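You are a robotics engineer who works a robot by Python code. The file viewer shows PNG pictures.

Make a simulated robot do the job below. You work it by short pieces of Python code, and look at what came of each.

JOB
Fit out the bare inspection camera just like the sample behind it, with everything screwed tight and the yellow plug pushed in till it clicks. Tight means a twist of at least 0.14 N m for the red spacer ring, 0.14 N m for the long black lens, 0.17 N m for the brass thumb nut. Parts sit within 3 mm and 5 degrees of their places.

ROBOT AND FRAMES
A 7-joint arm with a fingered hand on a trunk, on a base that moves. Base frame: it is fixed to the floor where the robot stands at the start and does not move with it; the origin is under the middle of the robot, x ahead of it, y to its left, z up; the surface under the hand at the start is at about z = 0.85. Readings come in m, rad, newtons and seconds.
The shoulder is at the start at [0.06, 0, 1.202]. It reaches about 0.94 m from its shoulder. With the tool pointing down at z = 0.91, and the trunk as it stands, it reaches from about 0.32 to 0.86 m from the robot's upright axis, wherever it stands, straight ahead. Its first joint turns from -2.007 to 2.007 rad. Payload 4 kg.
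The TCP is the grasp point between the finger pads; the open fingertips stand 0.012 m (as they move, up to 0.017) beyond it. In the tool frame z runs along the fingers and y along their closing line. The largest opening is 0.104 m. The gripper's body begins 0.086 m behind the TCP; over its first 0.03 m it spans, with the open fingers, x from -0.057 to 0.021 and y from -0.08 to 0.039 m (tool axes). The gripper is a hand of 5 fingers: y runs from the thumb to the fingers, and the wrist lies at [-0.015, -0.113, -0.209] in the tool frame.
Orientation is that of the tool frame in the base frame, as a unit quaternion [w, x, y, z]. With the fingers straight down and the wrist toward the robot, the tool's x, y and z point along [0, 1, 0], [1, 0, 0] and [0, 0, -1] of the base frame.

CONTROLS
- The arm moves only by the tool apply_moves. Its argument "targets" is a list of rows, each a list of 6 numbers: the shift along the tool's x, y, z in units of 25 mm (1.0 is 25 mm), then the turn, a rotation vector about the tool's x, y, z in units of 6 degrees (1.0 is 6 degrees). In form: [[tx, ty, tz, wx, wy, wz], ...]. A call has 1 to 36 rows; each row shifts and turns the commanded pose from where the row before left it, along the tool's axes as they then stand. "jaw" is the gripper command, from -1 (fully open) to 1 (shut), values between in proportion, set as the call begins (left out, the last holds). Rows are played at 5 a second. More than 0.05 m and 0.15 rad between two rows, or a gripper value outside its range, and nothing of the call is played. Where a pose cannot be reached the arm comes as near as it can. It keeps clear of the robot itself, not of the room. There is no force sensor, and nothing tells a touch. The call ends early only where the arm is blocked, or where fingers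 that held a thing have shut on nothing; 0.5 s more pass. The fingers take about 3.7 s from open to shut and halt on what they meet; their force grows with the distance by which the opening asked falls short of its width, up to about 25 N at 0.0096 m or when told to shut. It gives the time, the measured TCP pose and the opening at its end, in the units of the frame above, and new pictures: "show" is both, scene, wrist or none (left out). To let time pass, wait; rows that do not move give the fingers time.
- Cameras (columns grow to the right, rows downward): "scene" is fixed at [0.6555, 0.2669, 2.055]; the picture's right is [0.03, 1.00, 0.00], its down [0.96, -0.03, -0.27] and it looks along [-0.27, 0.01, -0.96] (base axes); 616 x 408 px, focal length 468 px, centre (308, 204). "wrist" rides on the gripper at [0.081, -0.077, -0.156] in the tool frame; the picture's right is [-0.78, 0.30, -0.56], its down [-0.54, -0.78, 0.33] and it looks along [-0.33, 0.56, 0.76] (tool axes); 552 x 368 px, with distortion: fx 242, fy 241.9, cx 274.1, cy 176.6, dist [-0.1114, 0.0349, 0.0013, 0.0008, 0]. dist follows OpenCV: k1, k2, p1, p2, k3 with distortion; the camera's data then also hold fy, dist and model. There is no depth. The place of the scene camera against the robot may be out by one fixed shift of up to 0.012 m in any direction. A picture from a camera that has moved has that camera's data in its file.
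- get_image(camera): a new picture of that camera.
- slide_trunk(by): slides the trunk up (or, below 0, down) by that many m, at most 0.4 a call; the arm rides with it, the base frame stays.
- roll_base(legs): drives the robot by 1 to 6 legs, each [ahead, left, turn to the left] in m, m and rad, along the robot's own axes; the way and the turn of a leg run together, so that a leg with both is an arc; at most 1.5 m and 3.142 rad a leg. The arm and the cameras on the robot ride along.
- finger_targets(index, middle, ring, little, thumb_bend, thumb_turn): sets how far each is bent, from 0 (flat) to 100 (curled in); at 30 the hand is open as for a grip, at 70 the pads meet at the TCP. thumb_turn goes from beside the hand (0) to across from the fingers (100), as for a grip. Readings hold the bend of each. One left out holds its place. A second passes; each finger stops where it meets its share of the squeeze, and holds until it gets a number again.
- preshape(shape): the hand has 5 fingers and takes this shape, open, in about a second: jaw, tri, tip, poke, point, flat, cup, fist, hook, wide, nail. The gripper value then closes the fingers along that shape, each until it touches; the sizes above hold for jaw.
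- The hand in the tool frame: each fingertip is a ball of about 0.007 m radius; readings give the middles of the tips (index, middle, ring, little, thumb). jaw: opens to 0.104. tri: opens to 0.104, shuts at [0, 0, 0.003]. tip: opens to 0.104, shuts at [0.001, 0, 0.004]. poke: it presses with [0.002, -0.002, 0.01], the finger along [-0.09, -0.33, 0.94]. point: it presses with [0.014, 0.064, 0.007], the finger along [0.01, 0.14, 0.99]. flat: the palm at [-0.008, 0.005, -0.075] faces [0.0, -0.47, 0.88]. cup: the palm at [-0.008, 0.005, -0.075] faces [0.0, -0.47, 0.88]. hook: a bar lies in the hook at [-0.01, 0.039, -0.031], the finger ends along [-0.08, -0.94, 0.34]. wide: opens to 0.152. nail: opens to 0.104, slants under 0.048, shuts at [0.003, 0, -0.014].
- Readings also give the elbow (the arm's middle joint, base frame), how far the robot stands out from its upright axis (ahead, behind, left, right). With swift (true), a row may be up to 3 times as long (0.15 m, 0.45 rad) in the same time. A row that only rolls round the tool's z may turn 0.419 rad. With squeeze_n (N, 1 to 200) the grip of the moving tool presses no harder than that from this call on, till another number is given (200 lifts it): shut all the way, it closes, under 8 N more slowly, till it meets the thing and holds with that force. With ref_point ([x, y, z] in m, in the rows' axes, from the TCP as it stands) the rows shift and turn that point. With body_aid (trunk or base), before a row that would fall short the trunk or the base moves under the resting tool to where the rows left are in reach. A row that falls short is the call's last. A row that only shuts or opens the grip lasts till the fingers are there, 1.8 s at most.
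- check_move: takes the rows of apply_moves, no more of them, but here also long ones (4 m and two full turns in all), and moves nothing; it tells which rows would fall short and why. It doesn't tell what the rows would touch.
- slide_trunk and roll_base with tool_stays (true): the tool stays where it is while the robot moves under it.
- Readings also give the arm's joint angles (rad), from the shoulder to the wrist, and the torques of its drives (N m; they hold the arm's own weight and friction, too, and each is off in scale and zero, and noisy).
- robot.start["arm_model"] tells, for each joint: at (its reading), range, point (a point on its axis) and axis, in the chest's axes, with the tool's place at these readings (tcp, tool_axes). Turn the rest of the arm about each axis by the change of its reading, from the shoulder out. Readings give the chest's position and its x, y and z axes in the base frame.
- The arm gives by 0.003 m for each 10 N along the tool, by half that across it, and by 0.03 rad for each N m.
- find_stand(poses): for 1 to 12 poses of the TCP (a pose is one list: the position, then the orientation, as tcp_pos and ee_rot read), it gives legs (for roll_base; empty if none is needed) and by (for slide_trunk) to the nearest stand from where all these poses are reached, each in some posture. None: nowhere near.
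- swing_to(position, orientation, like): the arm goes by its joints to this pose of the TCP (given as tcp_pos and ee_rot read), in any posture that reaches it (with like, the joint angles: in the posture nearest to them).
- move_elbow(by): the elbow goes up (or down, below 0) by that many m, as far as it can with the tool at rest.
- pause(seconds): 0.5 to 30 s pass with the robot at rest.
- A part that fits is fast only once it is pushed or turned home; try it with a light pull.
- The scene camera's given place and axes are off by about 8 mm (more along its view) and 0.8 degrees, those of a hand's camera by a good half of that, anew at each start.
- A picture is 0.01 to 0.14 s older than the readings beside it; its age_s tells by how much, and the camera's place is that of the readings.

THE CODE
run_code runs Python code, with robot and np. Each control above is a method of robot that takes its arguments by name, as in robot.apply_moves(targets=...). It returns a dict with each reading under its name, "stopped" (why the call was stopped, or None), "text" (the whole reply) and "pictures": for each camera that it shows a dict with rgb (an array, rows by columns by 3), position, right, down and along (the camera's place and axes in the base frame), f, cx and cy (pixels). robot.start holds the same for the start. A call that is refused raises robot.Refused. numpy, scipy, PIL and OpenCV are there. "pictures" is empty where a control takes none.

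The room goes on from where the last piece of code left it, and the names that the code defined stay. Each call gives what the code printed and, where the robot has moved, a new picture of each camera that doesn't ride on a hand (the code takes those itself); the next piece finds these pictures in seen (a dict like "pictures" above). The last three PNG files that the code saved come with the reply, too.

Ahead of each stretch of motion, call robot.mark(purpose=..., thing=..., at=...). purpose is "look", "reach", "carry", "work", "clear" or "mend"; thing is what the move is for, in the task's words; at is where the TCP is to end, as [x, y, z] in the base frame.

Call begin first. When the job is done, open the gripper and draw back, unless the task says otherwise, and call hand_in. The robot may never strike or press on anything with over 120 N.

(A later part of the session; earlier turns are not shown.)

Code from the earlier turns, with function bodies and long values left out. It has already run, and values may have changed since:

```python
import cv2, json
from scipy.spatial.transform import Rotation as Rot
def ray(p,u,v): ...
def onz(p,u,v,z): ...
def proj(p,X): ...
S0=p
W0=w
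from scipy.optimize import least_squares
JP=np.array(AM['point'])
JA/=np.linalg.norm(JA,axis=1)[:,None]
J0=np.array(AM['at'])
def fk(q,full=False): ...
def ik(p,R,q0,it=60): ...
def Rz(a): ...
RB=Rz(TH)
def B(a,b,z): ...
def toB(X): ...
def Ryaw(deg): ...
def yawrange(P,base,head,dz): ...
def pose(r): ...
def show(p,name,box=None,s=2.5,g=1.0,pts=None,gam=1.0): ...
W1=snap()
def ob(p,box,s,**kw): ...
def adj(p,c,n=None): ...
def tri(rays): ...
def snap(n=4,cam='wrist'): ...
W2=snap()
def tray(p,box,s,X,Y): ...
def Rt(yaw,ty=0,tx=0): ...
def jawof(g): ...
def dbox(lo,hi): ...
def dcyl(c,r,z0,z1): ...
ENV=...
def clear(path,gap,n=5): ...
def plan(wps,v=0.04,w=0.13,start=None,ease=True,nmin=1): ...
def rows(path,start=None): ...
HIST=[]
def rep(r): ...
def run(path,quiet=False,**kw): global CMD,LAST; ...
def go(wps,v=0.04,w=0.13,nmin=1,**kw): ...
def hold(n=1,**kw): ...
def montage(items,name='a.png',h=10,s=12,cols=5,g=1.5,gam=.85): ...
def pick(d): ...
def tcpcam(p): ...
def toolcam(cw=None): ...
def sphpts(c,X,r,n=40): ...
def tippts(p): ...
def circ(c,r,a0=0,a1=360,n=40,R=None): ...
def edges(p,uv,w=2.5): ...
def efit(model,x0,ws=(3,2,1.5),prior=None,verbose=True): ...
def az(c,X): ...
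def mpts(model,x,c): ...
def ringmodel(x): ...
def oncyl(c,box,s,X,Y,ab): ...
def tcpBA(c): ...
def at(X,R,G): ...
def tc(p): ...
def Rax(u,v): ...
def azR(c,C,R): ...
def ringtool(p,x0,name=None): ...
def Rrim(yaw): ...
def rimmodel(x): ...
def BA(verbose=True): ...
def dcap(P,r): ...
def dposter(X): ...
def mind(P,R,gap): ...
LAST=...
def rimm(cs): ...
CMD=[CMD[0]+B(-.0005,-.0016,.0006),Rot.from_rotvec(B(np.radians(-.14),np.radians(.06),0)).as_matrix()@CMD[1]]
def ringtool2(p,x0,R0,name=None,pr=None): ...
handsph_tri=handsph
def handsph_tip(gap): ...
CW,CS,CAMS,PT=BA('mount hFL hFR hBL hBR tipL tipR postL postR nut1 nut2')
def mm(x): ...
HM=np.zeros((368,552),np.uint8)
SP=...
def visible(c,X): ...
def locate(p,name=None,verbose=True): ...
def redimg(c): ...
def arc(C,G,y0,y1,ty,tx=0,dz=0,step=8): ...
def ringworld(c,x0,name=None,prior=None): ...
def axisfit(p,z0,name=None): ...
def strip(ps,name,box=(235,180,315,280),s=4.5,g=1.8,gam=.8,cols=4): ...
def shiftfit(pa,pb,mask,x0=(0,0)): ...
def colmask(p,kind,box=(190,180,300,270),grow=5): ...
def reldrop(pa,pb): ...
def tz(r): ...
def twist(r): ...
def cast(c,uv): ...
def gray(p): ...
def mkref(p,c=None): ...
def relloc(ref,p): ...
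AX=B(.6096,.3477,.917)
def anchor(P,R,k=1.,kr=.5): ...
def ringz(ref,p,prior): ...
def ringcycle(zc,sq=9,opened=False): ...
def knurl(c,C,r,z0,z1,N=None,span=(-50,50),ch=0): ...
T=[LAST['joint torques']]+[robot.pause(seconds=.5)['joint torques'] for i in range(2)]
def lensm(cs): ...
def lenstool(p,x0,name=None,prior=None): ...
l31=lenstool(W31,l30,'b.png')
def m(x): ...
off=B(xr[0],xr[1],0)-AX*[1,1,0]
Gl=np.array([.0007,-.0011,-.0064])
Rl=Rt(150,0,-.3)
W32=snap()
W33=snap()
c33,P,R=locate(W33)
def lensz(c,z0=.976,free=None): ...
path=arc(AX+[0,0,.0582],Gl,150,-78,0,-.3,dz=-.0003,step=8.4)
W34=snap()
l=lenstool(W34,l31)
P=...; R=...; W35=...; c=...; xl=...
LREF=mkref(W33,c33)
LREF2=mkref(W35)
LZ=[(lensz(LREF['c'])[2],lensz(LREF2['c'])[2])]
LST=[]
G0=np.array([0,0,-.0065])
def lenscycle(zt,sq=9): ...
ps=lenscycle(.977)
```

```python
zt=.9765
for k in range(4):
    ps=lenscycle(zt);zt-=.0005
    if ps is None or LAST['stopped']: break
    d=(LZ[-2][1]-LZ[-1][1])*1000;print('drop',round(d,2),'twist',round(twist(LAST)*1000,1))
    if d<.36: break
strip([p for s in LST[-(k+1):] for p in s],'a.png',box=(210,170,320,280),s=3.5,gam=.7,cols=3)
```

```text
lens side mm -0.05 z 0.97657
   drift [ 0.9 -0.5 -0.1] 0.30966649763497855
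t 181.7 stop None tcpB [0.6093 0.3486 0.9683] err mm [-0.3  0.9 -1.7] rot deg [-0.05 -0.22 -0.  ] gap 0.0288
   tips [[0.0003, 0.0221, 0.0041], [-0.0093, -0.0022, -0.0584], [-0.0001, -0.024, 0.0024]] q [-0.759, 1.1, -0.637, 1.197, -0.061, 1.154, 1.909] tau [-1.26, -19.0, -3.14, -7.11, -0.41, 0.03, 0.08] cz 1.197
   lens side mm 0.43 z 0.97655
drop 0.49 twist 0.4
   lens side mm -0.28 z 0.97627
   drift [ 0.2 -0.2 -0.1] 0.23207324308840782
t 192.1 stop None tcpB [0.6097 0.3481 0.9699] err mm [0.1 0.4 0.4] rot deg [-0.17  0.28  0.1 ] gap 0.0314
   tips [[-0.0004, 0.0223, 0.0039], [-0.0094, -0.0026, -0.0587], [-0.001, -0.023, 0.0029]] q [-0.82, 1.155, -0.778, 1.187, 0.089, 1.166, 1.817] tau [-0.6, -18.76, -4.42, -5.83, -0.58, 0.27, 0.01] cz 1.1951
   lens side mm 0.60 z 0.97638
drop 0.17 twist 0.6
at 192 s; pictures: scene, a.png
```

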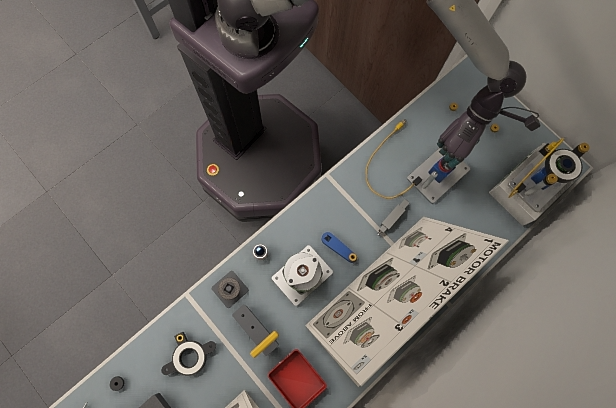

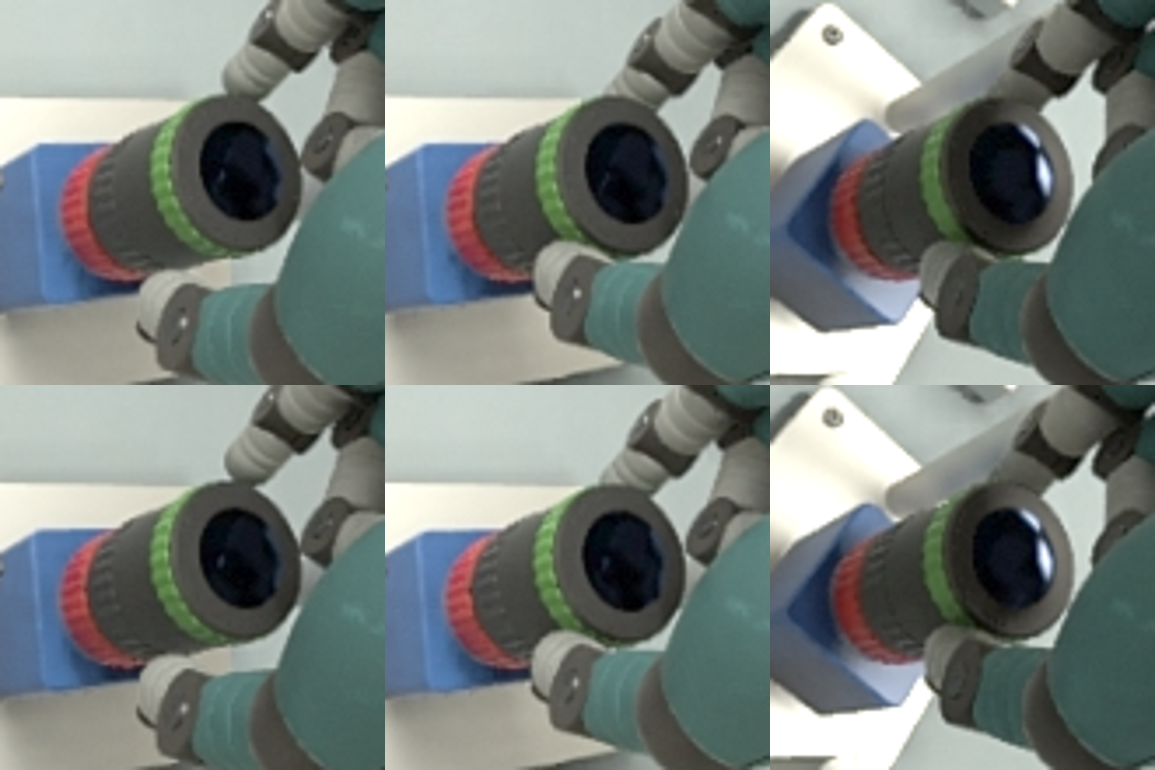

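```python
def greenimg(c):
    a=np.asarray(c['rgb'],float);q=dict(c);q['rgb']=np.repeat(3*np.clip(a[...,1]-(a[...,0]+a[...,2])/2,0,255)[...,None],3,2);return q
def band(c,xl,name=None):
    g=greenimg(c);C=B(xl[0],xl[1],0);a=az(c,C)
    m=lambda x:[(g,circ(C+[0,0,x[0]],.0178,a-45,a+35)),(g,circ(C+[0,0,x[1]],.0182,a-45,a+35)),(redimg(c),circ(C+[0,0,x[2]],.0175,a-60,a+50)),(redimg(c),circ(C+[0,0,x[3]],.018,a-60,a+50))]
    x=efit(m,[xl[2]-.003,xl[2]-.0105,xl[2]-.044,.918],verbose=False)
    if name: show(c,name,(210,170,320,280),9,1.8,pts=mpts(m,x,c),gam=.7)
    return x
S=0;cs=[]
for p in [W35]+[s[-1] for s in LST]:
    c,e=relloc(LREF2,p);xl=lensz(c);print(round(e,2),band(c,xl,'a.png')*1000);Ns,A=knurl(c,B(*xl),.0182,-.009,-.005,span=(-50,35),ch=1);S=S+A;cs.append((c,xl))
NL=Ns[S.argmax()];print(NL,[np.round(knurl(c,B(*xl),.0182,-.009,-.005,NL,span=(-50,35),ch=1),2) for c,xl in cs])
for p in [W33]+[s[0] for s in LST]:
    c,e=relloc(LREF,p);xl=lensz(c);print(round(e,2),band(c,xl)*1000,np.round(knurl(c,B(*xl),.0182,-.009,-.005,NL,span=(-50,35),ch=1),2))
```

```text
lens side mm 0.23 z 0.97760
0.0 [976.4695 969.4336 933.3376 918.7791]
   lens side mm 0.33 z 0.97704
0.09 [975.9988 968.7236 932.5498 919.1472]
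   lens side mm 0.43 z 0.97655
0.14 [975.2005 968.2353 932.3055 919.0073]
   lens side mm 0.60 z 0.97638
0.16 [975.5133 968.3476 932.8003 919.4074]
28 [array([11.93,  4.07]), array([10.43,  4.05]), array([11.48,  4.71]), array([12.83,  5.15])]
   lens side mm -0.08 z 0.97736
0.0 [976.2226 969.2564 933.6931 918.5844] [6.82 7.7 ]
   lens side mm -0.65 z 0.97745
0.34 [977.0494 969.5738 933.8204 919.4859] [7.61 7.23]
   lens side mm -0.05 z 0.97657
0.31 [975.7875 968.4554 933.1354 918.8186] [5.96 7.6 ]
   lens side mm -0.28 z 0.97627
0.23 [975.5311 968.269  933.3783 919.0078] [6.86 8.96]
at 192 s; pictures: a.png
```

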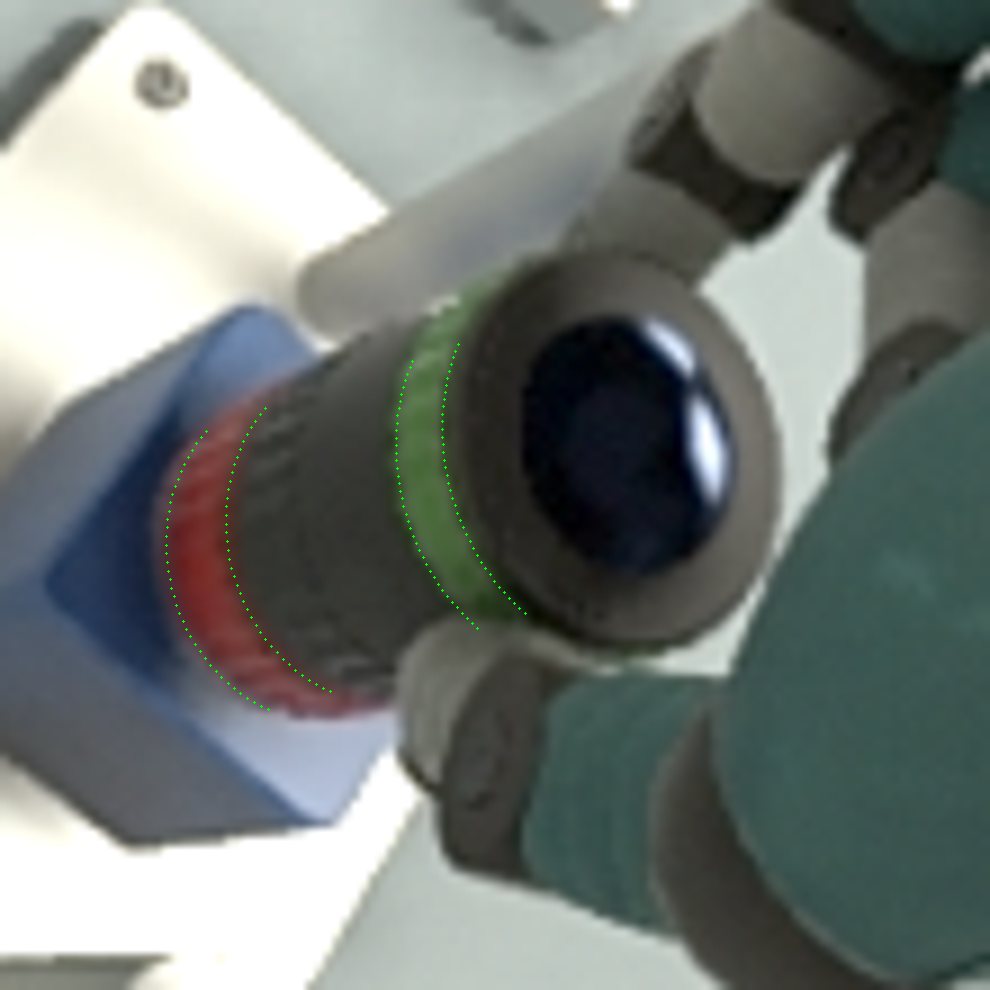

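```python
def linkframes(q):
    R=np.eye(3);t=np.zeros(3);out=[]
    for i in range(7):
        pt=R@JP[i]+t;ax=R@JA[i];Ri=Rot.from_rotvec(JA[i]*(q[i]-J0[i])).as_matrix();t=t+R@(JP[i]-Ri@JP[i]);R=R@Ri;out.append((pt,ax,R.copy()))
    return out
def greg(q):
    L=linkframes(q);Y=np.zeros((7,28));g=np.array([0,0,9.81])
    for k,(pk,_,Rk) in enumerate(L):
        for j in range(k+1):
            pj,aj,_=L[j];Y[j,4*k]=aj@np.cross(pk-pj,g);Y[j,4*k+1:4*k+4]=np.cross(Rk.T,g)@aj
    return Y
for i,(p_,R_,r) in enumerate(HIST): print(i,r['clock'],r['finger_gap'],toB(p_).round(3),round(np.degrees(np.arctan2(*toB(R_[:,1])[[1,0]]))),r['joint torques'])
```

```text
0 5.9 0.0544 [0.578 0.446 1.079] 22 [-0.23, -15.03, 0.83, -7.44, -0.14, -0.63, 0.0]
1 7.7 0.0544 [0.668 0.498 0.915] 35 [-0.88, -19.86, 0.5, -7.03, -0.17, -0.69, 0.09]
2 9.2 0.0547 [0.677 0.499 0.862] 35 [-1.03, -19.18, 0.73, -6.36, -0.03, -0.62, 0.07]
3 12.3 0.0282 [0.677 0.499 0.862] 35 [-0.39, -18.61, 0.93, -5.58, -0.09, -0.21, -0.05]
4 13.4 0.0266 [0.673 0.498 0.912] 35 [-0.21, -21.27, 1.6, -7.6, -0.03, -0.59, -0.01]
5 14.6 0.0059 [0.615 0.36  1.   ] 38 [-0.2, -18.84, 2.31, -7.18, -0.01, -0.69, -0.01]
6 18.6 0.059 [0.745 0.302 0.935] 24 [-0.2, -19.4, 0.18, -7.55, -0.09, -0.71, 0.03]
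7 21.3 0.0552 [0.765 0.312 0.905] 24 [-0.96, -20.35, 0.42, -7.36, -0.08, -0.72, 0.1]
8 22.7 0.0551 [0.773 0.316 0.869] 22 [-0.93, -21.1, -0.13, -7.7, -0.07, -0.69, 0.08]
9 24.2 0.0307 [0.773 0.316 0.871] 22 [-0.64, -21.64, -0.05, -7.06, -0.1, -0.66, 0.03]
10 25.3 0.0297 [0.772 0.316 0.875] 19 [0.09, -21.89, 1.11, -7.27, -0.01, -0.84, 0.1]
11 28.0 0.0296 [0.753 0.359 0.871] -3 [-0.23, -20.68, 4.47, -5.66, 0.0, -1.14, -0.01]
12 29.5 0.0519 [0.753 0.359 0.87 ] -3 [-0.62, -20.21, 4.38, -5.79, -0.01, -1.01, 0.0]
13 31.4 0.0519 [0.753 0.349 0.864] 0 [-0.88, -21.1, -1.85, -6.99, -0.35, -0.29, 0.08]
14 32.9 0.0276 [0.753 0.347 0.864] 0 [-0.62, -21.6, -1.88, -7.08, -0.27, -0.33, 0.0]
15 33.9 0.0272 [0.75  0.344 0.876] 0 [-0.83, -21.83, -1.74, -6.86, -0.24, -0.3, 0.02]
16 35.5 0.0268 [0.681 0.342 0.941] 13 [-0.1, -19.0, -1.5, -6.26, -0.16, -0.37, 0.0]
17 37.6 0.0282 [0.611 0.349 0.951] 48 [-0.07, -15.97, 2.48, -5.77, 0.07, -0.69, 0.04]
18 38.8 0.0276 [0.611 0.348 0.933] 48 [-0.99, -16.16, 1.42, -5.53, 0.2, -0.83, 0.0]
19 40.0 0.0294 [0.612 0.348 0.927] 48 [-1.17, -14.98, 1.25, -5.53, 0.16, -0.75, 0.01]
20 42.0 0.0289 [0.611 0.347 0.927] -3 [-1.4, -15.76, -3.26, -6.08, 0.16, -1.05, 0.24]
21 44.5 0.0279 [0.609 0.346 0.927] -78 [-0.34, -18.78, -3.89, -5.62, -0.3, -0.47, 0.22]
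22 49.1 0.0443 [0.611 0.349 0.928] 48 [-0.27, -16.28, 1.87, -5.97, 0.07, -0.69, 0.05]
23 50.8 0.0308 [0.611 0.349 0.928] 48 [-0.98, -16.69, 1.77, -4.95, 0.14, -0.78, 0.06]
24 53.0 0.0286 [0.612 0.348 0.928] -11 [-0.9, -16.43, -4.68, -4.83, -0.12, -0.25, 0.13]
25 55.4 0.03 [0.611 0.346 0.928] -78 [-0.92, -20.13, -4.38, -5.64, -0.45, 0.02, 0.1]
26 56.1 0.0291 [0.611 0.346 0.931] -78 [-0.44, -22.43, -5.69, -5.88, -1.05, 0.1, 0.1]
27 60.1 0.0432 [0.611 0.349 0.928] 48 [-0.29, -16.07, 1.8, -5.91, 0.02, -0.69, 0.06]
28 61.8 0.0292 [0.611 0.349 0.928] 48 [-0.03, -16.83, 1.73, -4.9, 0.02, -0.45, 0.05]
29 65.5 0.0284 [0.611 0.346 0.928] -78 [-0.6, -18.66, -4.1, -3.93, -0.41, 0.67, 0.05]
30 70.1 0.0426 [0.611 0.349 0.928] 48 [-0.28, -16.17, 2.15, -5.62, 0.03, -0.72, 0.02]
31 71.6 0.0301 [0.611 0.349 0.928] 48 [-0.35, -16.87, 1.57, -4.64, 0.09, -0.64, 0.01]
32 75.3 0.0304 [0.611 0.346 0.927] -78 [-0.23, -19.4, -4.02, -3.2, -0.57, 1.03, -0.03]
33 79.9 0.0433 [0.611 0.349 0.928] 48 [-0.45, -16.15, 1.8, -5.6, 0.0, -0.74, -0.03]
34 81.6 0.0287 [0.611 0.349 0.928] 48 [-0.56, -16.23, 1.77, -5.26, 0.05, -0.69, 0.03]
35 85.3 0.0298 [0.611 0.346 0.927] -78 [-0.16, -18.03, -3.93, -2.3, -0.49, 1.32, -0.05]
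36 89.9 0.0431 [0.611 0.349 0.928] 48 [-0.12, -16.24, 1.99, -5.63, 0.01, -0.75, 0.01]
37 91.6 0.0306 [0.611 0.349 0.928] 48 [0.27, -15.34, 1.74, -5.34, 0.02, -0.55, -0.01]
38 95.3 0.0306 [0.611 0.346 0.927] -78 [0.16, -16.36, -3.33, -0.32, -0.69, 2.27, -0.19]
39 96.7 0.0442 [0.611 0.346 0.927] -78 [-0.67, -19.98, -5.23, -3.55, -0.81, 0.29, 0.01]
40 100.6 0.0442 [0.61  0.349 0.928] 48 [-0.19, -15.88, 2.21, -5.22, -0.04, -0.88, 0.05]
41 101.8 0.0308 [0.61  0.349 0.928] 48 [-0.42, -16.76, 1.81, -4.84, 0.06, -0.73, 0.02]
42 105.6 0.028 [0.61  0.346 0.928] -78 [-0.71, -19.92, -4.65, -4.76, -0.43, -0.2, 0.18]
43 110.2 0.0439 [0.61  0.349 0.928] 48 [-0.6, -16.62, 1.86, -5.38, -0.05, -0.87, 0.01]
44 111.4 0.0305 [0.61  0.349 0.928] 48 [-0.79, -17.11, 2.42, -5.37, 0.06, -0.99, 0.07]
45 115.2 0.0267 [0.61  0.346 0.928] -78 [-1.87, -21.08, -5.73, -5.3, -0.52, -0.3, 0.19]
46 119.8 0.0444 [0.61  0.349 0.928] 48 [-0.37, -16.12, 2.45, -5.65, -0.01, -0.81, -0.01]
47 121.8 0.0293 [0.61  0.349 0.928] 48 [-1.46, -17.18, 2.74, -5.56, 0.14, -1.3, 0.12]
48 125.6 0.0272 [0.61  0.346 0.927] -78 [-0.72, -18.83, -3.99, -3.35, -0.29, 0.59, 0.14]
49 126.3 0.0267 [0.61  0.346 0.927] -78 [-1.38, -19.83, -4.54, -2.99, -0.35, 0.38, 0.12]
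50 127.8 0.0267 [0.61  0.346 0.927] -87 [-1.0, -19.63, -4.19, -3.9, -0.21, 0.4, 0.21]
51 130.9 0.0432 [0.611 0.347 0.927] -52 [-0.88, -17.89, -5.84, -2.6, -0.62, -0.1, 0.06]
52 132.6 0.0284 [0.611 0.347 0.927] -52 [0.49, -18.15, -6.76, -2.82, -0.96, 0.01, -0.06]
53 134.5 0.0255 [0.61  0.346 0.927] -78 [-0.21, -21.66, -6.5, -4.78, -0.82, -0.34, 0.34]
54 136.9 0.0474 [0.61  0.346 0.927] -78 [-0.58, -19.57, -5.33, -3.0, -0.82, 0.3, 0.02]
55 140.6 0.0492 [0.476 0.086 0.937] 20 [-0.19, -11.57, 1.61, -3.48, 0.1, -0.72, 0.07]
56 142.7 0.0492 [0.478 0.086 0.892] 20 [-0.98, -12.9, 1.05, -2.64, 0.21, -0.95, -0.02]
57 144.8 0.0311 [0.478 0.085 0.891] 20 [-0.91, -12.84, 1.36, -2.53, 0.2, -0.93, -0.03]
58 146.0 0.0314 [0.478 0.085 0.903] 20 [-0.15, -13.88, 1.37, -2.65, 0.04, -0.96, 0.03]
59 151.2 0.0314 [0.609 0.349 0.999] 150 [0.0, -20.99, 0.33, -7.72, 0.57, -0.87, 0.0]
60 152.6 0.0314 [0.609 0.349 0.975] 150 [-0.79, -21.52, -0.1, -7.05, 0.56, -0.72, -0.04]
61 153.6 0.032 [0.609 0.349 0.969] 150 [-0.59, -18.84, 0.06, -6.17, 0.34, -0.57, -0.01]
62 157.0 0.0308 [0.611 0.348 0.969] 40 [-1.78, -15.17, 0.42, -4.3, 0.23, -0.49, 0.15]
63 160.8 0.0309 [0.609 0.346 0.969] -78 [-0.86, -17.44, 0.56, -6.35, -0.13, 0.3, 0.03]
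64 165.2 0.0459 [0.61  0.348 0.97 ] 150 [-0.99, -20.99, 5.87, -1.39, 0.69, 0.45, -0.01]
65 166.3 0.031 [0.61  0.348 0.97 ] 150 [-0.31, -20.8, 6.18, -1.43, 0.68, 0.2, 0.0]
66 170.8 0.0291 [0.61  0.348 0.97 ] -78 [0.54, -20.51, -3.71, -7.94, -1.12, 0.06, 0.24]
67 176.1 0.0456 [0.61  0.348 0.97 ] 150 [-0.34, -20.65, 5.98, -1.87, 0.84, 0.48, 0.01]
68 177.2 0.0315 [0.61  0.348 0.97 ] 150 [-0.23, -21.1, 6.09, -1.84, 0.7, 0.22, -0.03]
69 181.7 0.0288 [0.61  0.348 0.97 ] -78 [-1.26, -19.0, -3.14, -7.11, -0.41, 0.03, 0.08]
70 186.6 0.047 [0.61  0.348 0.97 ] 150 [-1.11, -20.33, 5.8, -2.19, 0.69, 0.5, -0.03]
71 187.7 0.0321 [0.61  0.348 0.97 ] 150 [-0.97, -20.54, 5.79, -2.17, 0.71, 0.6, -0.01]
72 192.1 0.0314 [0.61  0.348 0.97 ] -78 [-0.6, -18.76, -4.42, -5.83, -0.58, 0.27, 0.01]
at 192 s; pictures: none, as the robot has not moved
```

```python
FREE=[0,1,4,5,6,7,8,9,10,11,12,13,15,16,17,18,22,27,30,33,36,39,40,43,46,51,54,55,56,58,59,60,64,67,70]
def fitgrav():
    global GTH,GSD
    rs=[HIST[i][2] for i in FREE]+[robot.start,W1['r'],W2['r']];Y=np.array([greg(r['joint angles']) for r in rs]);T=np.array([r['joint torques'] for r in rs])
    sd=np.array([.35,.4,.3,.3,.07,.08,.03])
    for it in range(3):
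        f=lambda x:np.r_[(((Y@x[:28])*(1+x[28:35])+x[35:]-T)/sd).ravel(),x[:28]/np.tile([3,.3,.3,.3],7),x[28:35]/.04,x[35:]/(3*sd)]
        GTH=least_squares(f,np.zeros(42)).x;sd=np.sqrt((((Y@GTH[:28])*(1+GTH[28:35])+GTH[35:]-T)**2).mean(0))*1.05
    GSD=sd;print('sd',sd)
fitgrav()
def wrench(r,tau=None,cov=False,about=(0,-.001,.003)):
    q=np.array(r['joint angles']);d=np.array(r['joint torques'] if tau is None else tau)-((greg(q)@GTH[:28])*(1+GTH[28:35])+GTH[35:])
    p,R,pts,axs=fk(q,True);p=p+R@about
    y=R[:,1]*[1,1,0];y/=np.linalg.norm(y);z=np.array([0,0,-1.]);F=np.array([np.cross(y,z),y,z]).T
    A=np.c_[np.cross(axs,p-pts)@F,axs@F]/GSD[:,None];H=A.T@A+np.diag(1/np.array([30,30,30,.12,.04,1])**2);w=np.linalg.solve(H,A.T@(d/GSD))
    if cov: print('sd',np.sqrt(np.diag(np.linalg.inv(H))))
    return np.r_[w[:3].round(1),w[3:].round(3)]
wrench(LAST,cov=True)
for i in [3,19,20,21,24,25,26,29,32,35,38,42,45,48,49,50,52,53,61,62,63,66,69,72]: print(i,wrench(HIST[i][2]))
for t in T: print(wrench(HIST[53][2],t))
```

```text
sd [0.3562 0.4348 0.2077 0.2313 0.0655 0.0803 0.0366]
sd [0.3657 0.3864 0.5715 0.0939 0.0397 0.0475]
3 [-0.    -1.1    2.8    0.022 -0.001 -0.058]
19 [-1.1    2.2    4.2   -0.029 -0.003  0.019]
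20 [ 2.7    2.5    2.8    0.002 -0.001  0.116]
21 [ 3.4   -1.     3.1    0.017 -0.007  0.113]
24 [ 0.3   -0.7   -0.9    0.01  -0.006  0.137]
25 [ 1.6   -1.7   -0.2    0.016 -0.008  0.054]
26 [ 1.9   -0.8   -4.2    0.039 -0.005  0.021]
29 [-1.2   -0.6    1.1    0.031 -0.007  0.121]
32 [-2.8   -0.1    0.1    0.072 -0.006  0.092]
35 [-4.1    0.5    1.3    0.085 -0.006  0.132]
38 [-8.3    1.7    2.3    0.027 -0.004  0.126]
42 [ 2.4   -1.6    0.9   -0.025 -0.006  0.1  ]
45 [ 3.    -2.7   -1.9   -0.067 -0.     0.079]
48 [-0.9   -1.3    1.7   -0.017 -0.006  0.212]
49 [-0.3   -1.2    0.8    0.038  0.006  0.16 ]
50 [ 0.3   -1.8    1.    -0.001 -0.005  0.255]
52 [-0.6    1.2   -0.6    0.092 -0.002 -0.066]
53 [ 3.8   -1.    -2.6    0.029 -0.006  0.24 ]
61 [ 0.5    0.6    3.6   -0.031 -0.001 -0.018]
62 [ 2.6   -2.1    1.4    0.011 -0.016  0.122]
63 [-0.1   -1.4    2.4    0.038 -0.008  0.09 ]
66 [ 2.5    0.2   -3.1    0.048 -0.007  0.139]
69 [ 0.9   -2.4   -1.     0.012 -0.009  0.082]
72 [-0.2   -1.1   -1.1    0.066 -0.01   0.028]
[ 3.8   -1.    -2.6    0.029 -0.006  0.24 ]
[ 4.    -1.    -3.3    0.066 -0.006  0.199]
[ 7.8   -0.8   -1.9    0.004 -0.009  0.239]
at 192 s; pictures: none, as the robot has not moved
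```

```python
C=AX+[0,0,.9758-.917]
run([at(C,Rt(-78),G0)]*3+arc(C,G0,-78,110,0,step=18),jaw=jawof(.046),quiet=True);FREE.append(len(HIST)-1)
p=snap(3);c,P,R=locate(p);xl=lensz(c);print('in tool',R.T@(B(*xl)-P)*1000)
hold(1,jaw=1,squeeze_n=14,quiet=True)
path=arc(C,G0,110,-78,0,step=12)
ps=[]
for seg in(path[:10],path[10:13],path[13:]):
    run(seg,quiet=True);ps.append(snap(3));print(round(np.degrees(np.arctan2(*toB(CMD[1][:,1])[[1,0]]))),wrench(LAST),'twist',round(twist(LAST)*1000,1),LAST['finger_gap'])
    c,P,R=locate(ps[-1],verbose=False);xl=lensz(c);print('   knurl',np.round(knurl(c,B(*xl),.0182,-.009,-.005,NL,span=(-50,35),ch=1),2))
    if wrench(LAST)[5]>.2 or twist(LAST)>.003 or LAST['stopped']: break
strip(ps,'a.png',box=(210,170,320,280),s=4,gam=.7)
```

```text
located by ['hFL', 'hFR', 'hBR', 'nut1'] off cmd mm [-1.  -0.8  1.1] [ 0.14  0.09 -0.3 ]
   lens side mm -0.24 z 0.97621
in tool [-1.0808  0.5666 -5.8337]
-2 [-0.5   -1.3    0.5    0.02  -0.003  0.122] twist -1.1 0.0297
   lens side mm -0.57 z 0.97527
   knurl [5.59 4.44]
-37 [-2.    -4.    -1.9    0.05  -0.     0.124] twist -0.7 0.0295
   lens side mm -0.44 z 0.97574
   knurl [10.82  4.1 ]
-78 [-4.1   -2.8   -1.4    0.065  0.003  0.366] twist 4.2 0.0292
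   lens side mm 0.36 z 0.97588
   knurl [8.93 4.03]
at 204 s; pictures: scene, a.png
```

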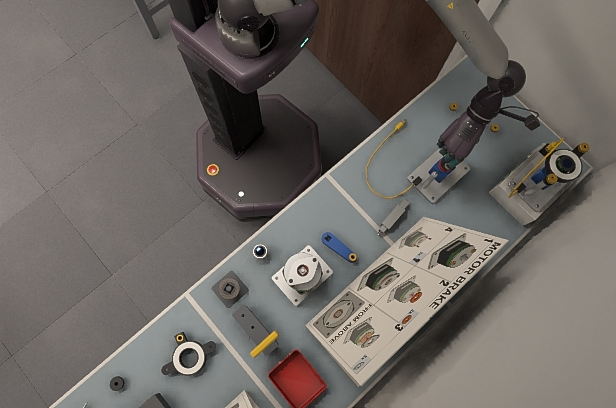

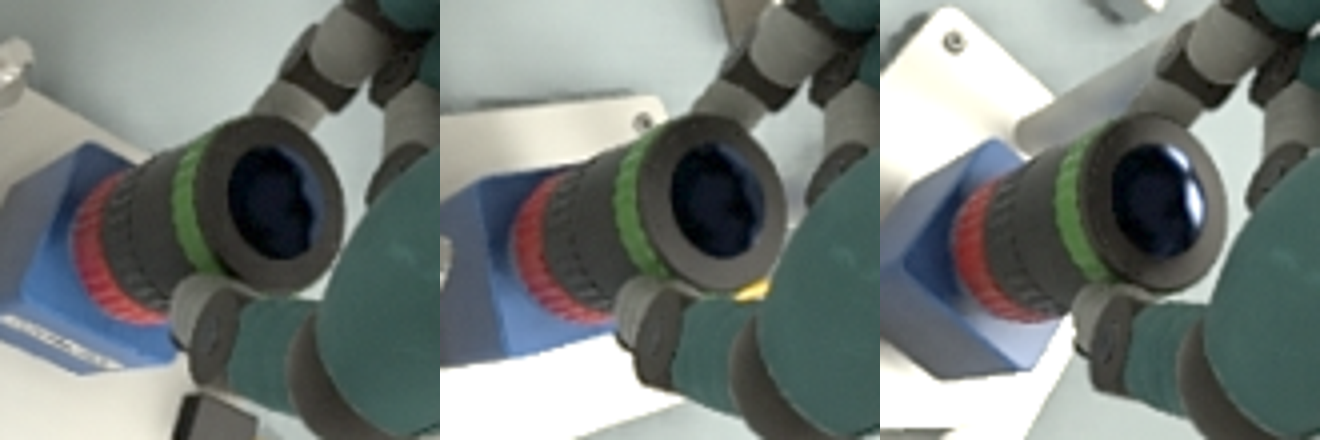

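```python
robot.mark(purpose='clear',thing='long black lens',at=(CMD[0]+[0,0,.05]).tolist())
hold(1,jaw=jawof(.046));FREE.append(len(HIST)-1)
W36=snap();c,P,R=locate(W36);anchor(P,R);xl=lensz(c);print(band(c,xl)*1000)
ob(S0,(130,170),4.5,T1=(660,735),T2=(550,832));ob(W0,(0,0),2,T1=(387,244),T2=(465,246))
CW_,CS_,CAMS_,PT_=BA('T1 T2 light lsock earA mbt1 mbt2')
print(toB(onz(adj(S0,CS),158,393,.89)),toB(onz(adj(S0,CS),117,383,.865)))
```

```text
t 205.0 stop None tcpB [0.6088 0.3496 0.9693] err mm [-0.8  1.9  0. ] rot deg [-0.14 -0.08 -0.  ] gap 0.0456
   tips [[-0.0001, 0.0298, 0.004], [-0.0081, -0.0029, -0.0468], [-0.0016, -0.031, 0.003]] q [-0.867, 1.201, -0.89, 1.19, 0.213, 1.171, 1.754] tau [-0.72, -18.31, -5.37, -4.63, -0.74, 0.18, 0.01] cz 1.1974
   located by ['hFL', 'hBL', 'hBR'] off cmd mm [-0.3  2.4  0.3] [ 0.02 -0.04 -0.18]
   lens side mm 0.62 z 0.97473
[973.3468 966.1674 930.454  917.3256]
cw [ 0.0005 -0.0012 -0.004  -0.0053 -0.0045  0.0053] [0.0008 0.0009 0.001  0.002  0.0017 0.0019] 
cs [-0.0033  0.0002  0.0014 -0.0078  0.0221 -0.0071]
light [ 0.5445 -0.4472  0.8673] [0.002  0.0018 0.0027] [0.5, 0.4]
lsock [ 0.4923 -0.437   0.8652] [0.002  0.0018 0.0027] [0.1, 0.1]
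earA [ 0.5574 -0.392   0.8633] [0.0019 0.0016 0.0026] [0.4, 0.3]
mbt1 [ 0.5731 -0.1501  0.9537] [0.0015 0.0012 0.0023] [0.4, 0.2]
mbt2 [ 0.5726 -0.0755  0.9551] [0.0013 0.0011 0.0015] [0.4, 0.1, 0.2]
T1 [ 0.6421 -0.2502  0.9393] [0.0017 0.0013 0.0021] [0.5, 0.3]
T2 [ 0.6396 -0.3239  0.946 ] [0.0019 0.0015 0.0021] [0.9, 0.5]
[ 0.5625 -0.5435  0.89  ] [ 0.4786 -0.6094  0.865 ]
at 205 s; pictures: scene
```

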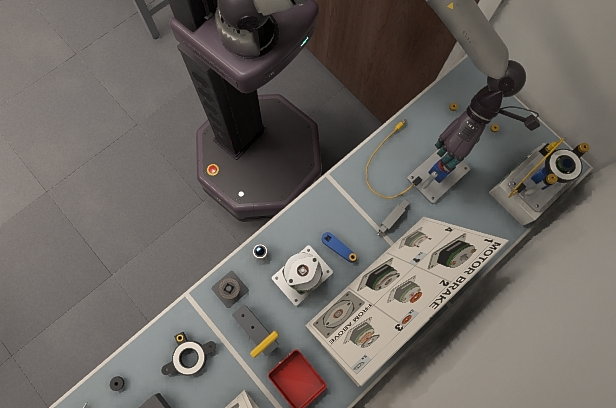

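```python
ENV['lens']=dcyl(toB(AX)[:2],.018,.91,.975);ENV['key']=dbox([.54,-.335,.85],[.68,-.24,.955]);ENV['gauge']=dbox([.56,-.7,.85],[.65,-.54,.9])
LIGHT=B(.5445,-.4472,.868);Rp=Rt(-58)
P0=CMD[0].copy()
path=plan([(P0+B(-.002,-.003,.04),Rt(-77)),(B(.56,.2,1.03),Rt(-72)),(B(.53,-.2,1.02),Rt(-62)),(B(.538,-.41,.975),Rp),(LIGHT+B(-.002,.003,.06),Rp)],v=.046);clear(path,.05,4);print(len(path))
ck=robot.check_move(targets=rows(path+[(LIGHT-[0,0,.006],Rp)]));print(ck['text'][:200])
if 'every row' in ck['text']:
    robot.mark(purpose='reach',thing='ring light',at=(LIGHT-[0,0,.005]).tolist())
    run(path,jaw=-1);FREE.append(len(HIST)-1)
    if not LAST['stopped']:
        LAST=robot.preshape(shape='tri');handsph=handsph_tri;rep(LAST)
        W37=snap();show(W37,'a.png',g=1.5);show(W37,'b.png',(160,150,320,310),7,1.7,gam=.7)
```

```text
clear lens (0.0141, 0, [0.0, 0.032, 0.004])
  clear studL (0.0219, 0, [0.0, -0.032, 0.004])
  clear studR (0.0228, 0, [0.0, 0.034, 0.002])
  clear postL (0.0301, 0, [0.0, -0.032, 0.004])
23
every row is in reach
fingertips at the last pose, as now bent (base frame): [[0.735, -0.005, 0.859], [0.701, -0.002, 0.91], [0.692, -0.017, 0.919], [0.687, -0.028, 0.925], [0.677, 0.013, 0.86]]
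t 211.1 stop None tcpB [ 0.544  -0.4439  0.9276] err mm [ 1.5  0.3 -0.4] rot deg [-0.11  0.01  0.07] gap 0.1037
   tips [[-0.0003, 0.0577, 0.0016], [-0.0081, -0.0029, -0.0468], [0.0003, -0.0601, 0.0015]] q [1.016, 1.243, -0.093, 0.841, 0.014, 0.414, 0.127] tau [-0.68, -22.48, -0.05, -8.04, -0.05, -0.84, 0.05] cz 1.1967
t 212.0 stop None tcpB [ 0.544  -0.4437  0.9275] err mm [ 1.5  0.5 -0.5] rot deg [-0.11  0.01  0.07] gap 0.102
   tips [[0.0078, 0.0589, 0.0031], [-0.0092, 0.0541, 0.0047], [-0.0002, -0.0591, 0.0012]] q [1.016, 1.243, -0.093, 0.841, 0.014, 0.414, 0.127] tau [-0.82, -22.14, -0.09, -8.3, -0.03, -0.97, 0.04] cz 1.1967
at 212 s; pictures: scene, a.png, b.png
```

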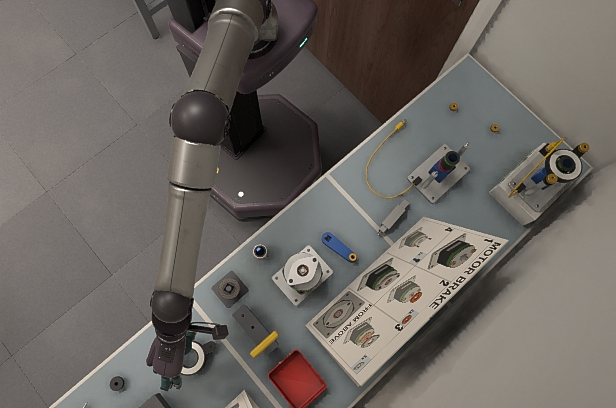

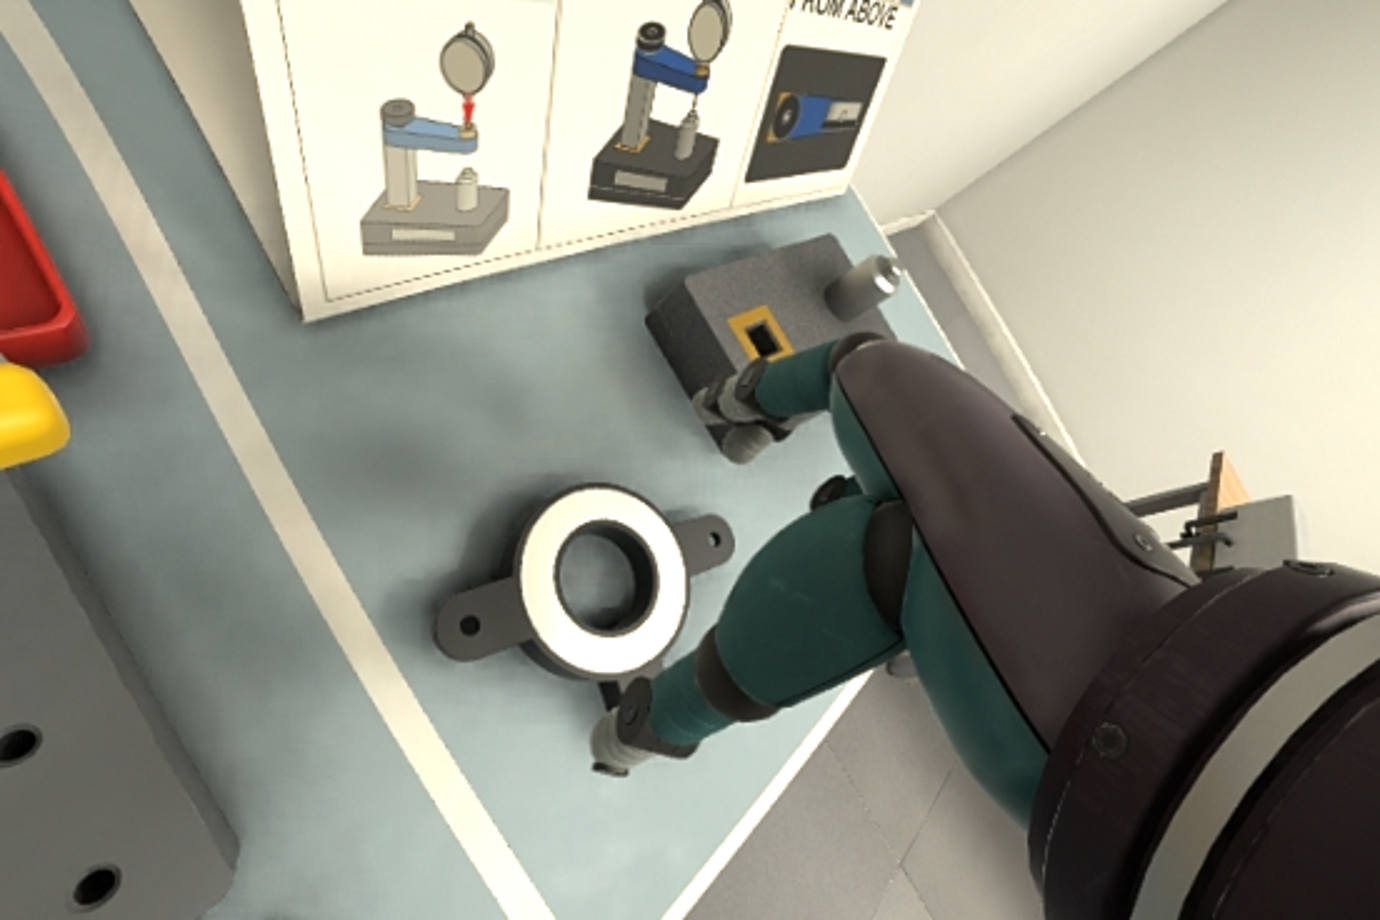

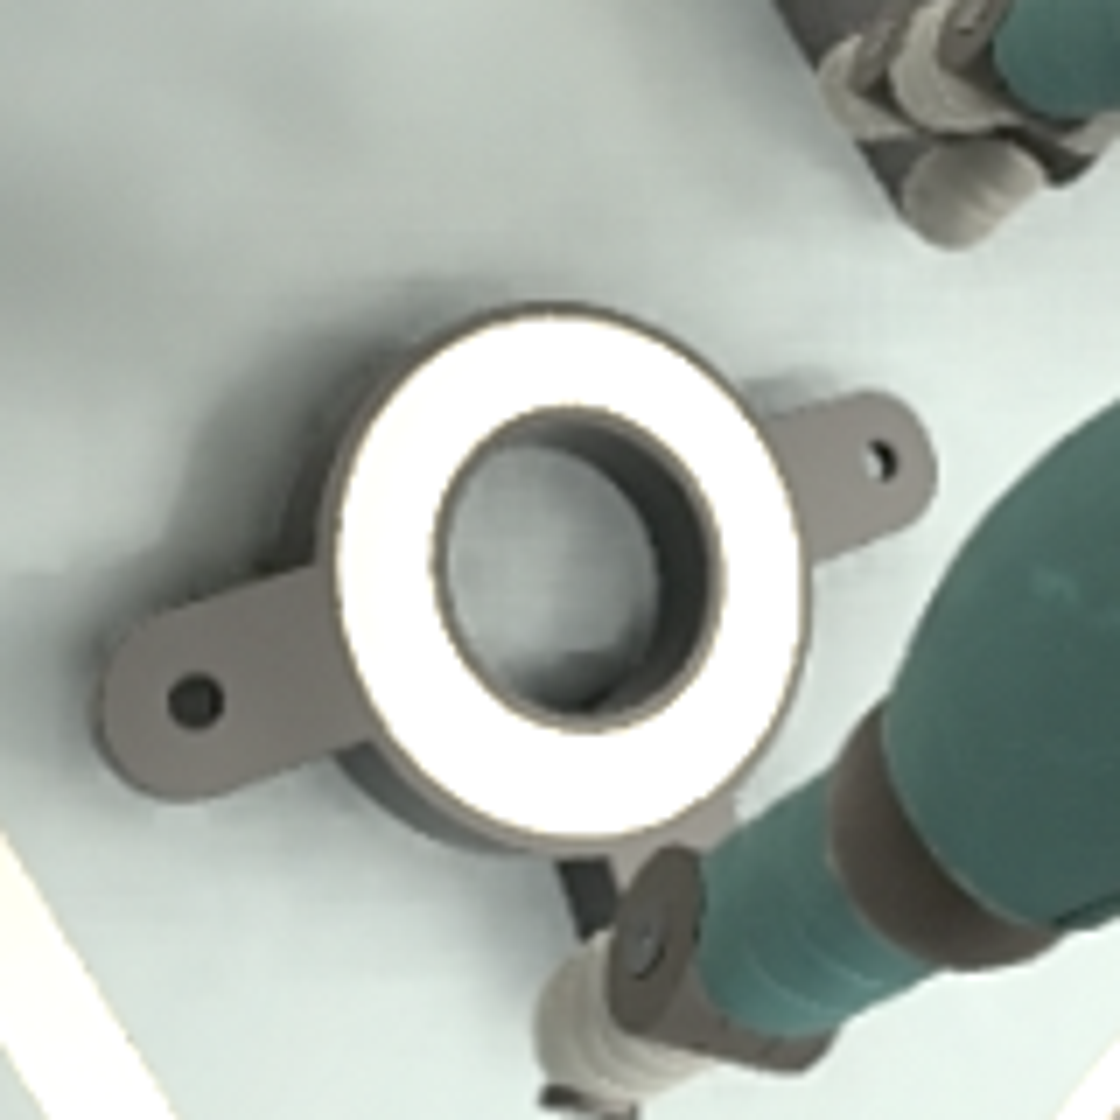

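```python
LD=[.037,.023,.003,.011,.0005]
def lightm(c,C,R,D=None,far=True,near=True):
    D=LD if D is None else D;e=R[:,1]*.058;dn=R[:,2]*D[4]
    out=[(c,circ(C,D[0],-130,120,60,R)),(c,circ(C,D[1],0,360,50,R))]
    if near: out+=[(c,circ(C+e-dn,D[2],0,360,20,R)),(c,circ(C+e-dn,D[3],0,50,8,R))]
    if far: out+=[(c,circ(C-e-dn,D[3],180,360,24,R))]
    return out
c37=adj(W37,CW)
hA=onz(c37,159.5+196/7,149.5+702/7,.868);hB=onz(c37,159.5+880/7,149.5+460/7,.868);print(toB(hA),toB(hB),np.linalg.norm(hA-hB))
d=toB(hA-hB);y0=np.arctan2(-d[0],d[1])
m=lambda x:lightm(c37,B(*x[:3]),RB@Rz(x[3]),list(x[4:8])+[.0005])
xL=efit(m,np.r_[toB(hA+hB)/2,y0,LD[:4]]);print(np.degrees(xL[3]));LD[:4]=xL[4:8]
show(W37,'a.png',(160,170,320,290),8,1.7,gam=.7,pts=mpts(m,xL,c37))
P,R=tcpBA(c37);print(toB(P-CMD[0])*1000)
```

```text
[ 0.5559 -0.394   0.868 ] [ 0.5286 -0.5064  0.868 ] 0.1156413256365048
fit [ 0.5421 -0.4506  0.8677 -0.2387  0.037   0.0238  0.0035  0.0119] rms 0.14 162
-13.675117648104024
[-0.2218 -1.6229  0.8045]
at 212 s; pictures: a.png
```

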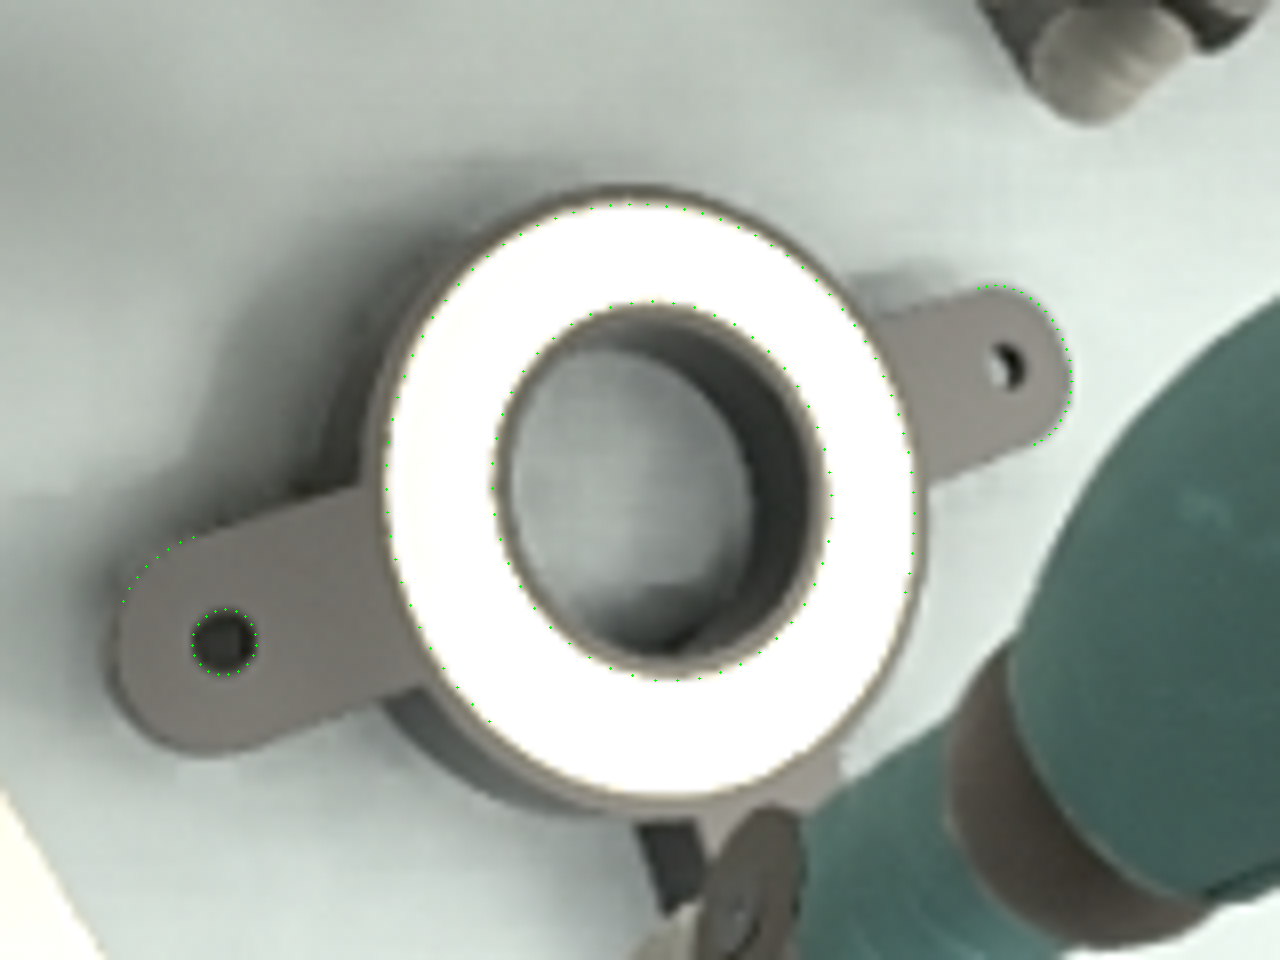

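```python
anchor(P,R,1,.5)
LIGHT=B(*xL[:3]);Rp=Rt(-13.7-46)
go([(LIGHT+[0,0,.025]+Rp@[0,.0005,0],Rp),(LIGHT-[0,0,.004]+Rp@[0,.0005,0],Rp)],v=.016);print(wrench(LAST))
RL0=Rp.T@RB@Rz(xL[3])
def lighttool(p,x0,name=None,far=True):
    c=tc(p);m=lambda x:lightm(c,x[:3],Rot.from_rotvec(x[3:]).as_matrix()@RL0,far=far)
    x=efit(m,x0,ws=(4,2,1.5),verbose=False)
    if name: show(p,name,(160,140,350,310),6,1.7,gam=.7,pts=np.vstack([mpts(m,x,c),tippts(p)]))
    print('   light top mm',(x[:3]*1000).round(1),'rot deg',np.degrees(x[3:]).round(1));return x
W38=snap();L38=lighttool(W38,[0,-.0005,-.004,0,0,0],'a.png')
```

```text
t 213.7 stop None tcpB [ 0.5449 -0.45    0.8645] err mm [2.6 1.1 0.8] rot deg [0.12 0.1  0.37] gap 0.104
   tips [[0.0078, 0.0589, 0.0031], [-0.0092, 0.0594, 0.0037], [-0.0002, -0.0591, 0.0012]] q [1.007, 1.393, -0.124, 0.735, 0.021, 0.377, 0.175] tau [-0.57, -22.48, -0.19, -8.29, -0.01, -0.99, 0.05] cz 1.1967
[ 0.1    1.2    0.9    0.012 -0.004  0.028]
   light top mm [-0.9 -1.4 -3.2] rot deg [ 0.3 -0.1  0.1]
at 214 s; pictures: scene, a.png
```

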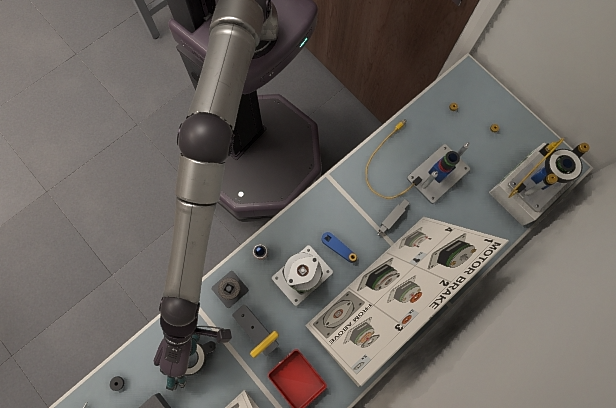

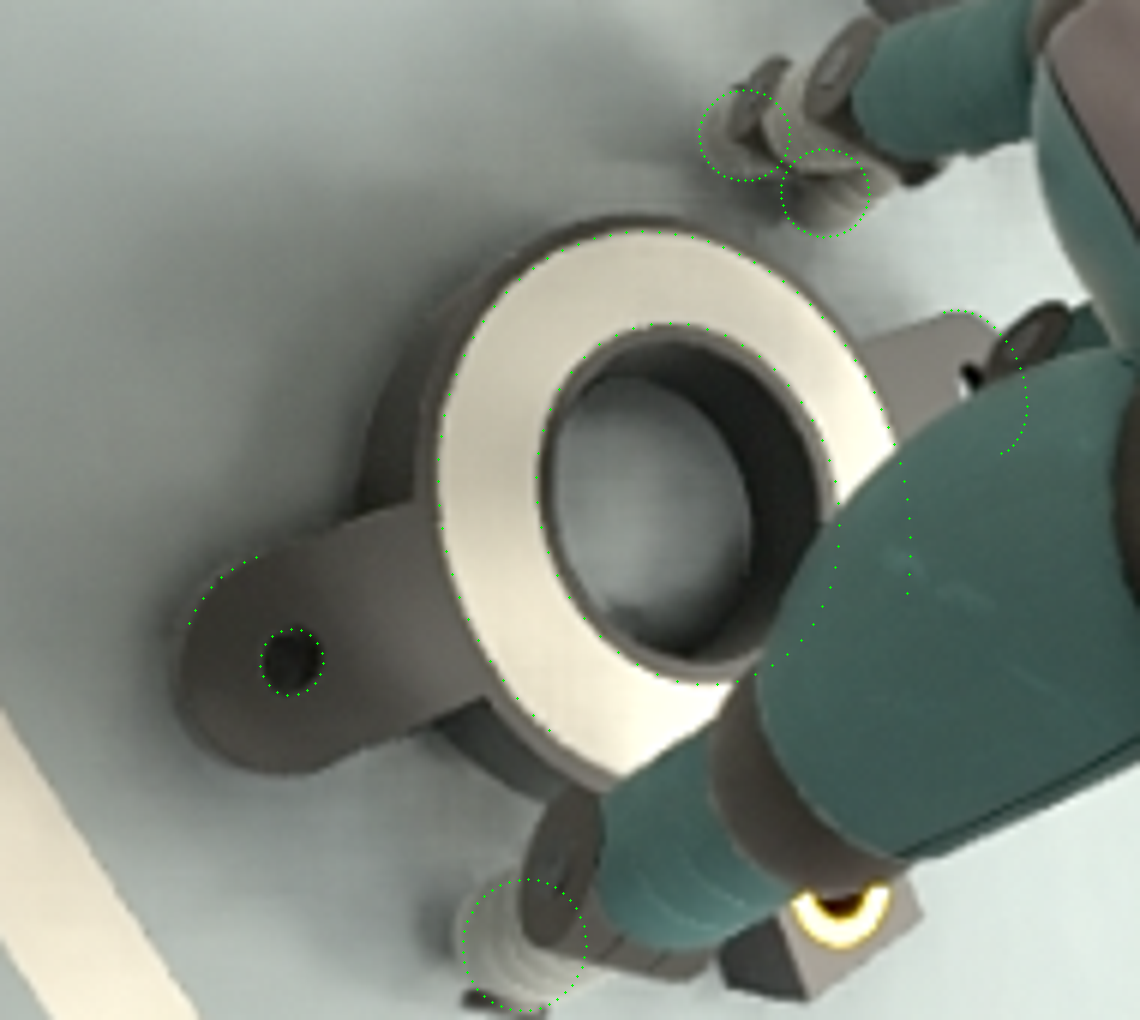

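```python
def lightm(c,C,R,D=None,far=True,near=True):
    D=LD if D is None else D;e=R[:,1]*.058;dn=R[:,2]*D[4]
    out=[(c,circ(C,D[0],-95,150,60,R)),(c,circ(C,D[1],-105,160,50,R))]
    if near: out+=[(c,circ(C+e-dn,D[2],0,360,24,R)),(c,circ(C+e-dn,D[3],0,50,8,R)),(c,np.linspace(C+e*.72-dn+R[:,0]*D[3],C+e-dn+R[:,0]*D[3],10))]
    if far: out+=[(c,circ(C-e-dn,D[3],300,360,10,R)),(c,np.linspace(C-e*.75-dn+R[:,0]*D[3],C-e-dn+R[:,0]*D[3],10))]
    return out
run([(CMD[0]+CMD[1]@[-.0007,-.0005,.0022],CMD[1])]*5,jaw=1,squeeze_n=6);print(wrench(LAST))
if LAST['finger_gap']>.081: hold(1,jaw=1)
L39=lighttool(snap(),L38+[0,0,-.002,0,0,0],'a.png')
robot.mark(purpose='carry',thing='ring light',at=(AX+[0,0,.046]).tolist())
go([(CMD[0]+[0,0,.011],CMD[1])],v=.006);print(wrench(LAST));L40=lighttool(snap(),L39,'b.png')
```

```text
t 215.3 stop None tcpB [ 0.5445 -0.4494  0.8617] err mm [3.  1.6 0.2] rot deg [0.12 0.1  0.37] gap 0.0794
   tips [[0.0092, 0.0437, 0.0041], [-0.0091, 0.0418, 0.0037], [-0.0004, -0.0504, 0.0037]] q [1.009, 1.396, -0.122, 0.738, 0.021, 0.37, 0.173] tau [-0.6, -22.67, 0.05, -7.54, -0.01, -0.84, 0.03] cz 1.1967
[ 0.2   -0.2    0.6   -0.047 -0.     0.016]
   light top mm [ 0.4 -1.8 -5.1] rot deg [-0.   0.1  0.2]
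t 216.5 stop None tcpB [ 0.5434 -0.4498  0.8727] err mm [1.9 1.2 0.2] rot deg [0.12 0.1  0.37] gap 0.0772
   tips [[0.0093, 0.0421, 0.0044], [-0.0091, 0.0418, 0.0037], [0.0, -0.0483, 0.0037]] q [1.009, 1.372, -0.122, 0.756, 0.021, 0.377, 0.171] tau [-0.53, -23.94, -0.23, -8.87, -0.01, -0.94, -0.01] cz 1.1967
[-0.1   -0.5   -2.1    0.029  0.    -0.039]
   light top mm [ 0.2 -1.3 -5. ] rot deg [0.  1.9 0.2]
at 217 s; pictures: scene, a.png, b.png
```

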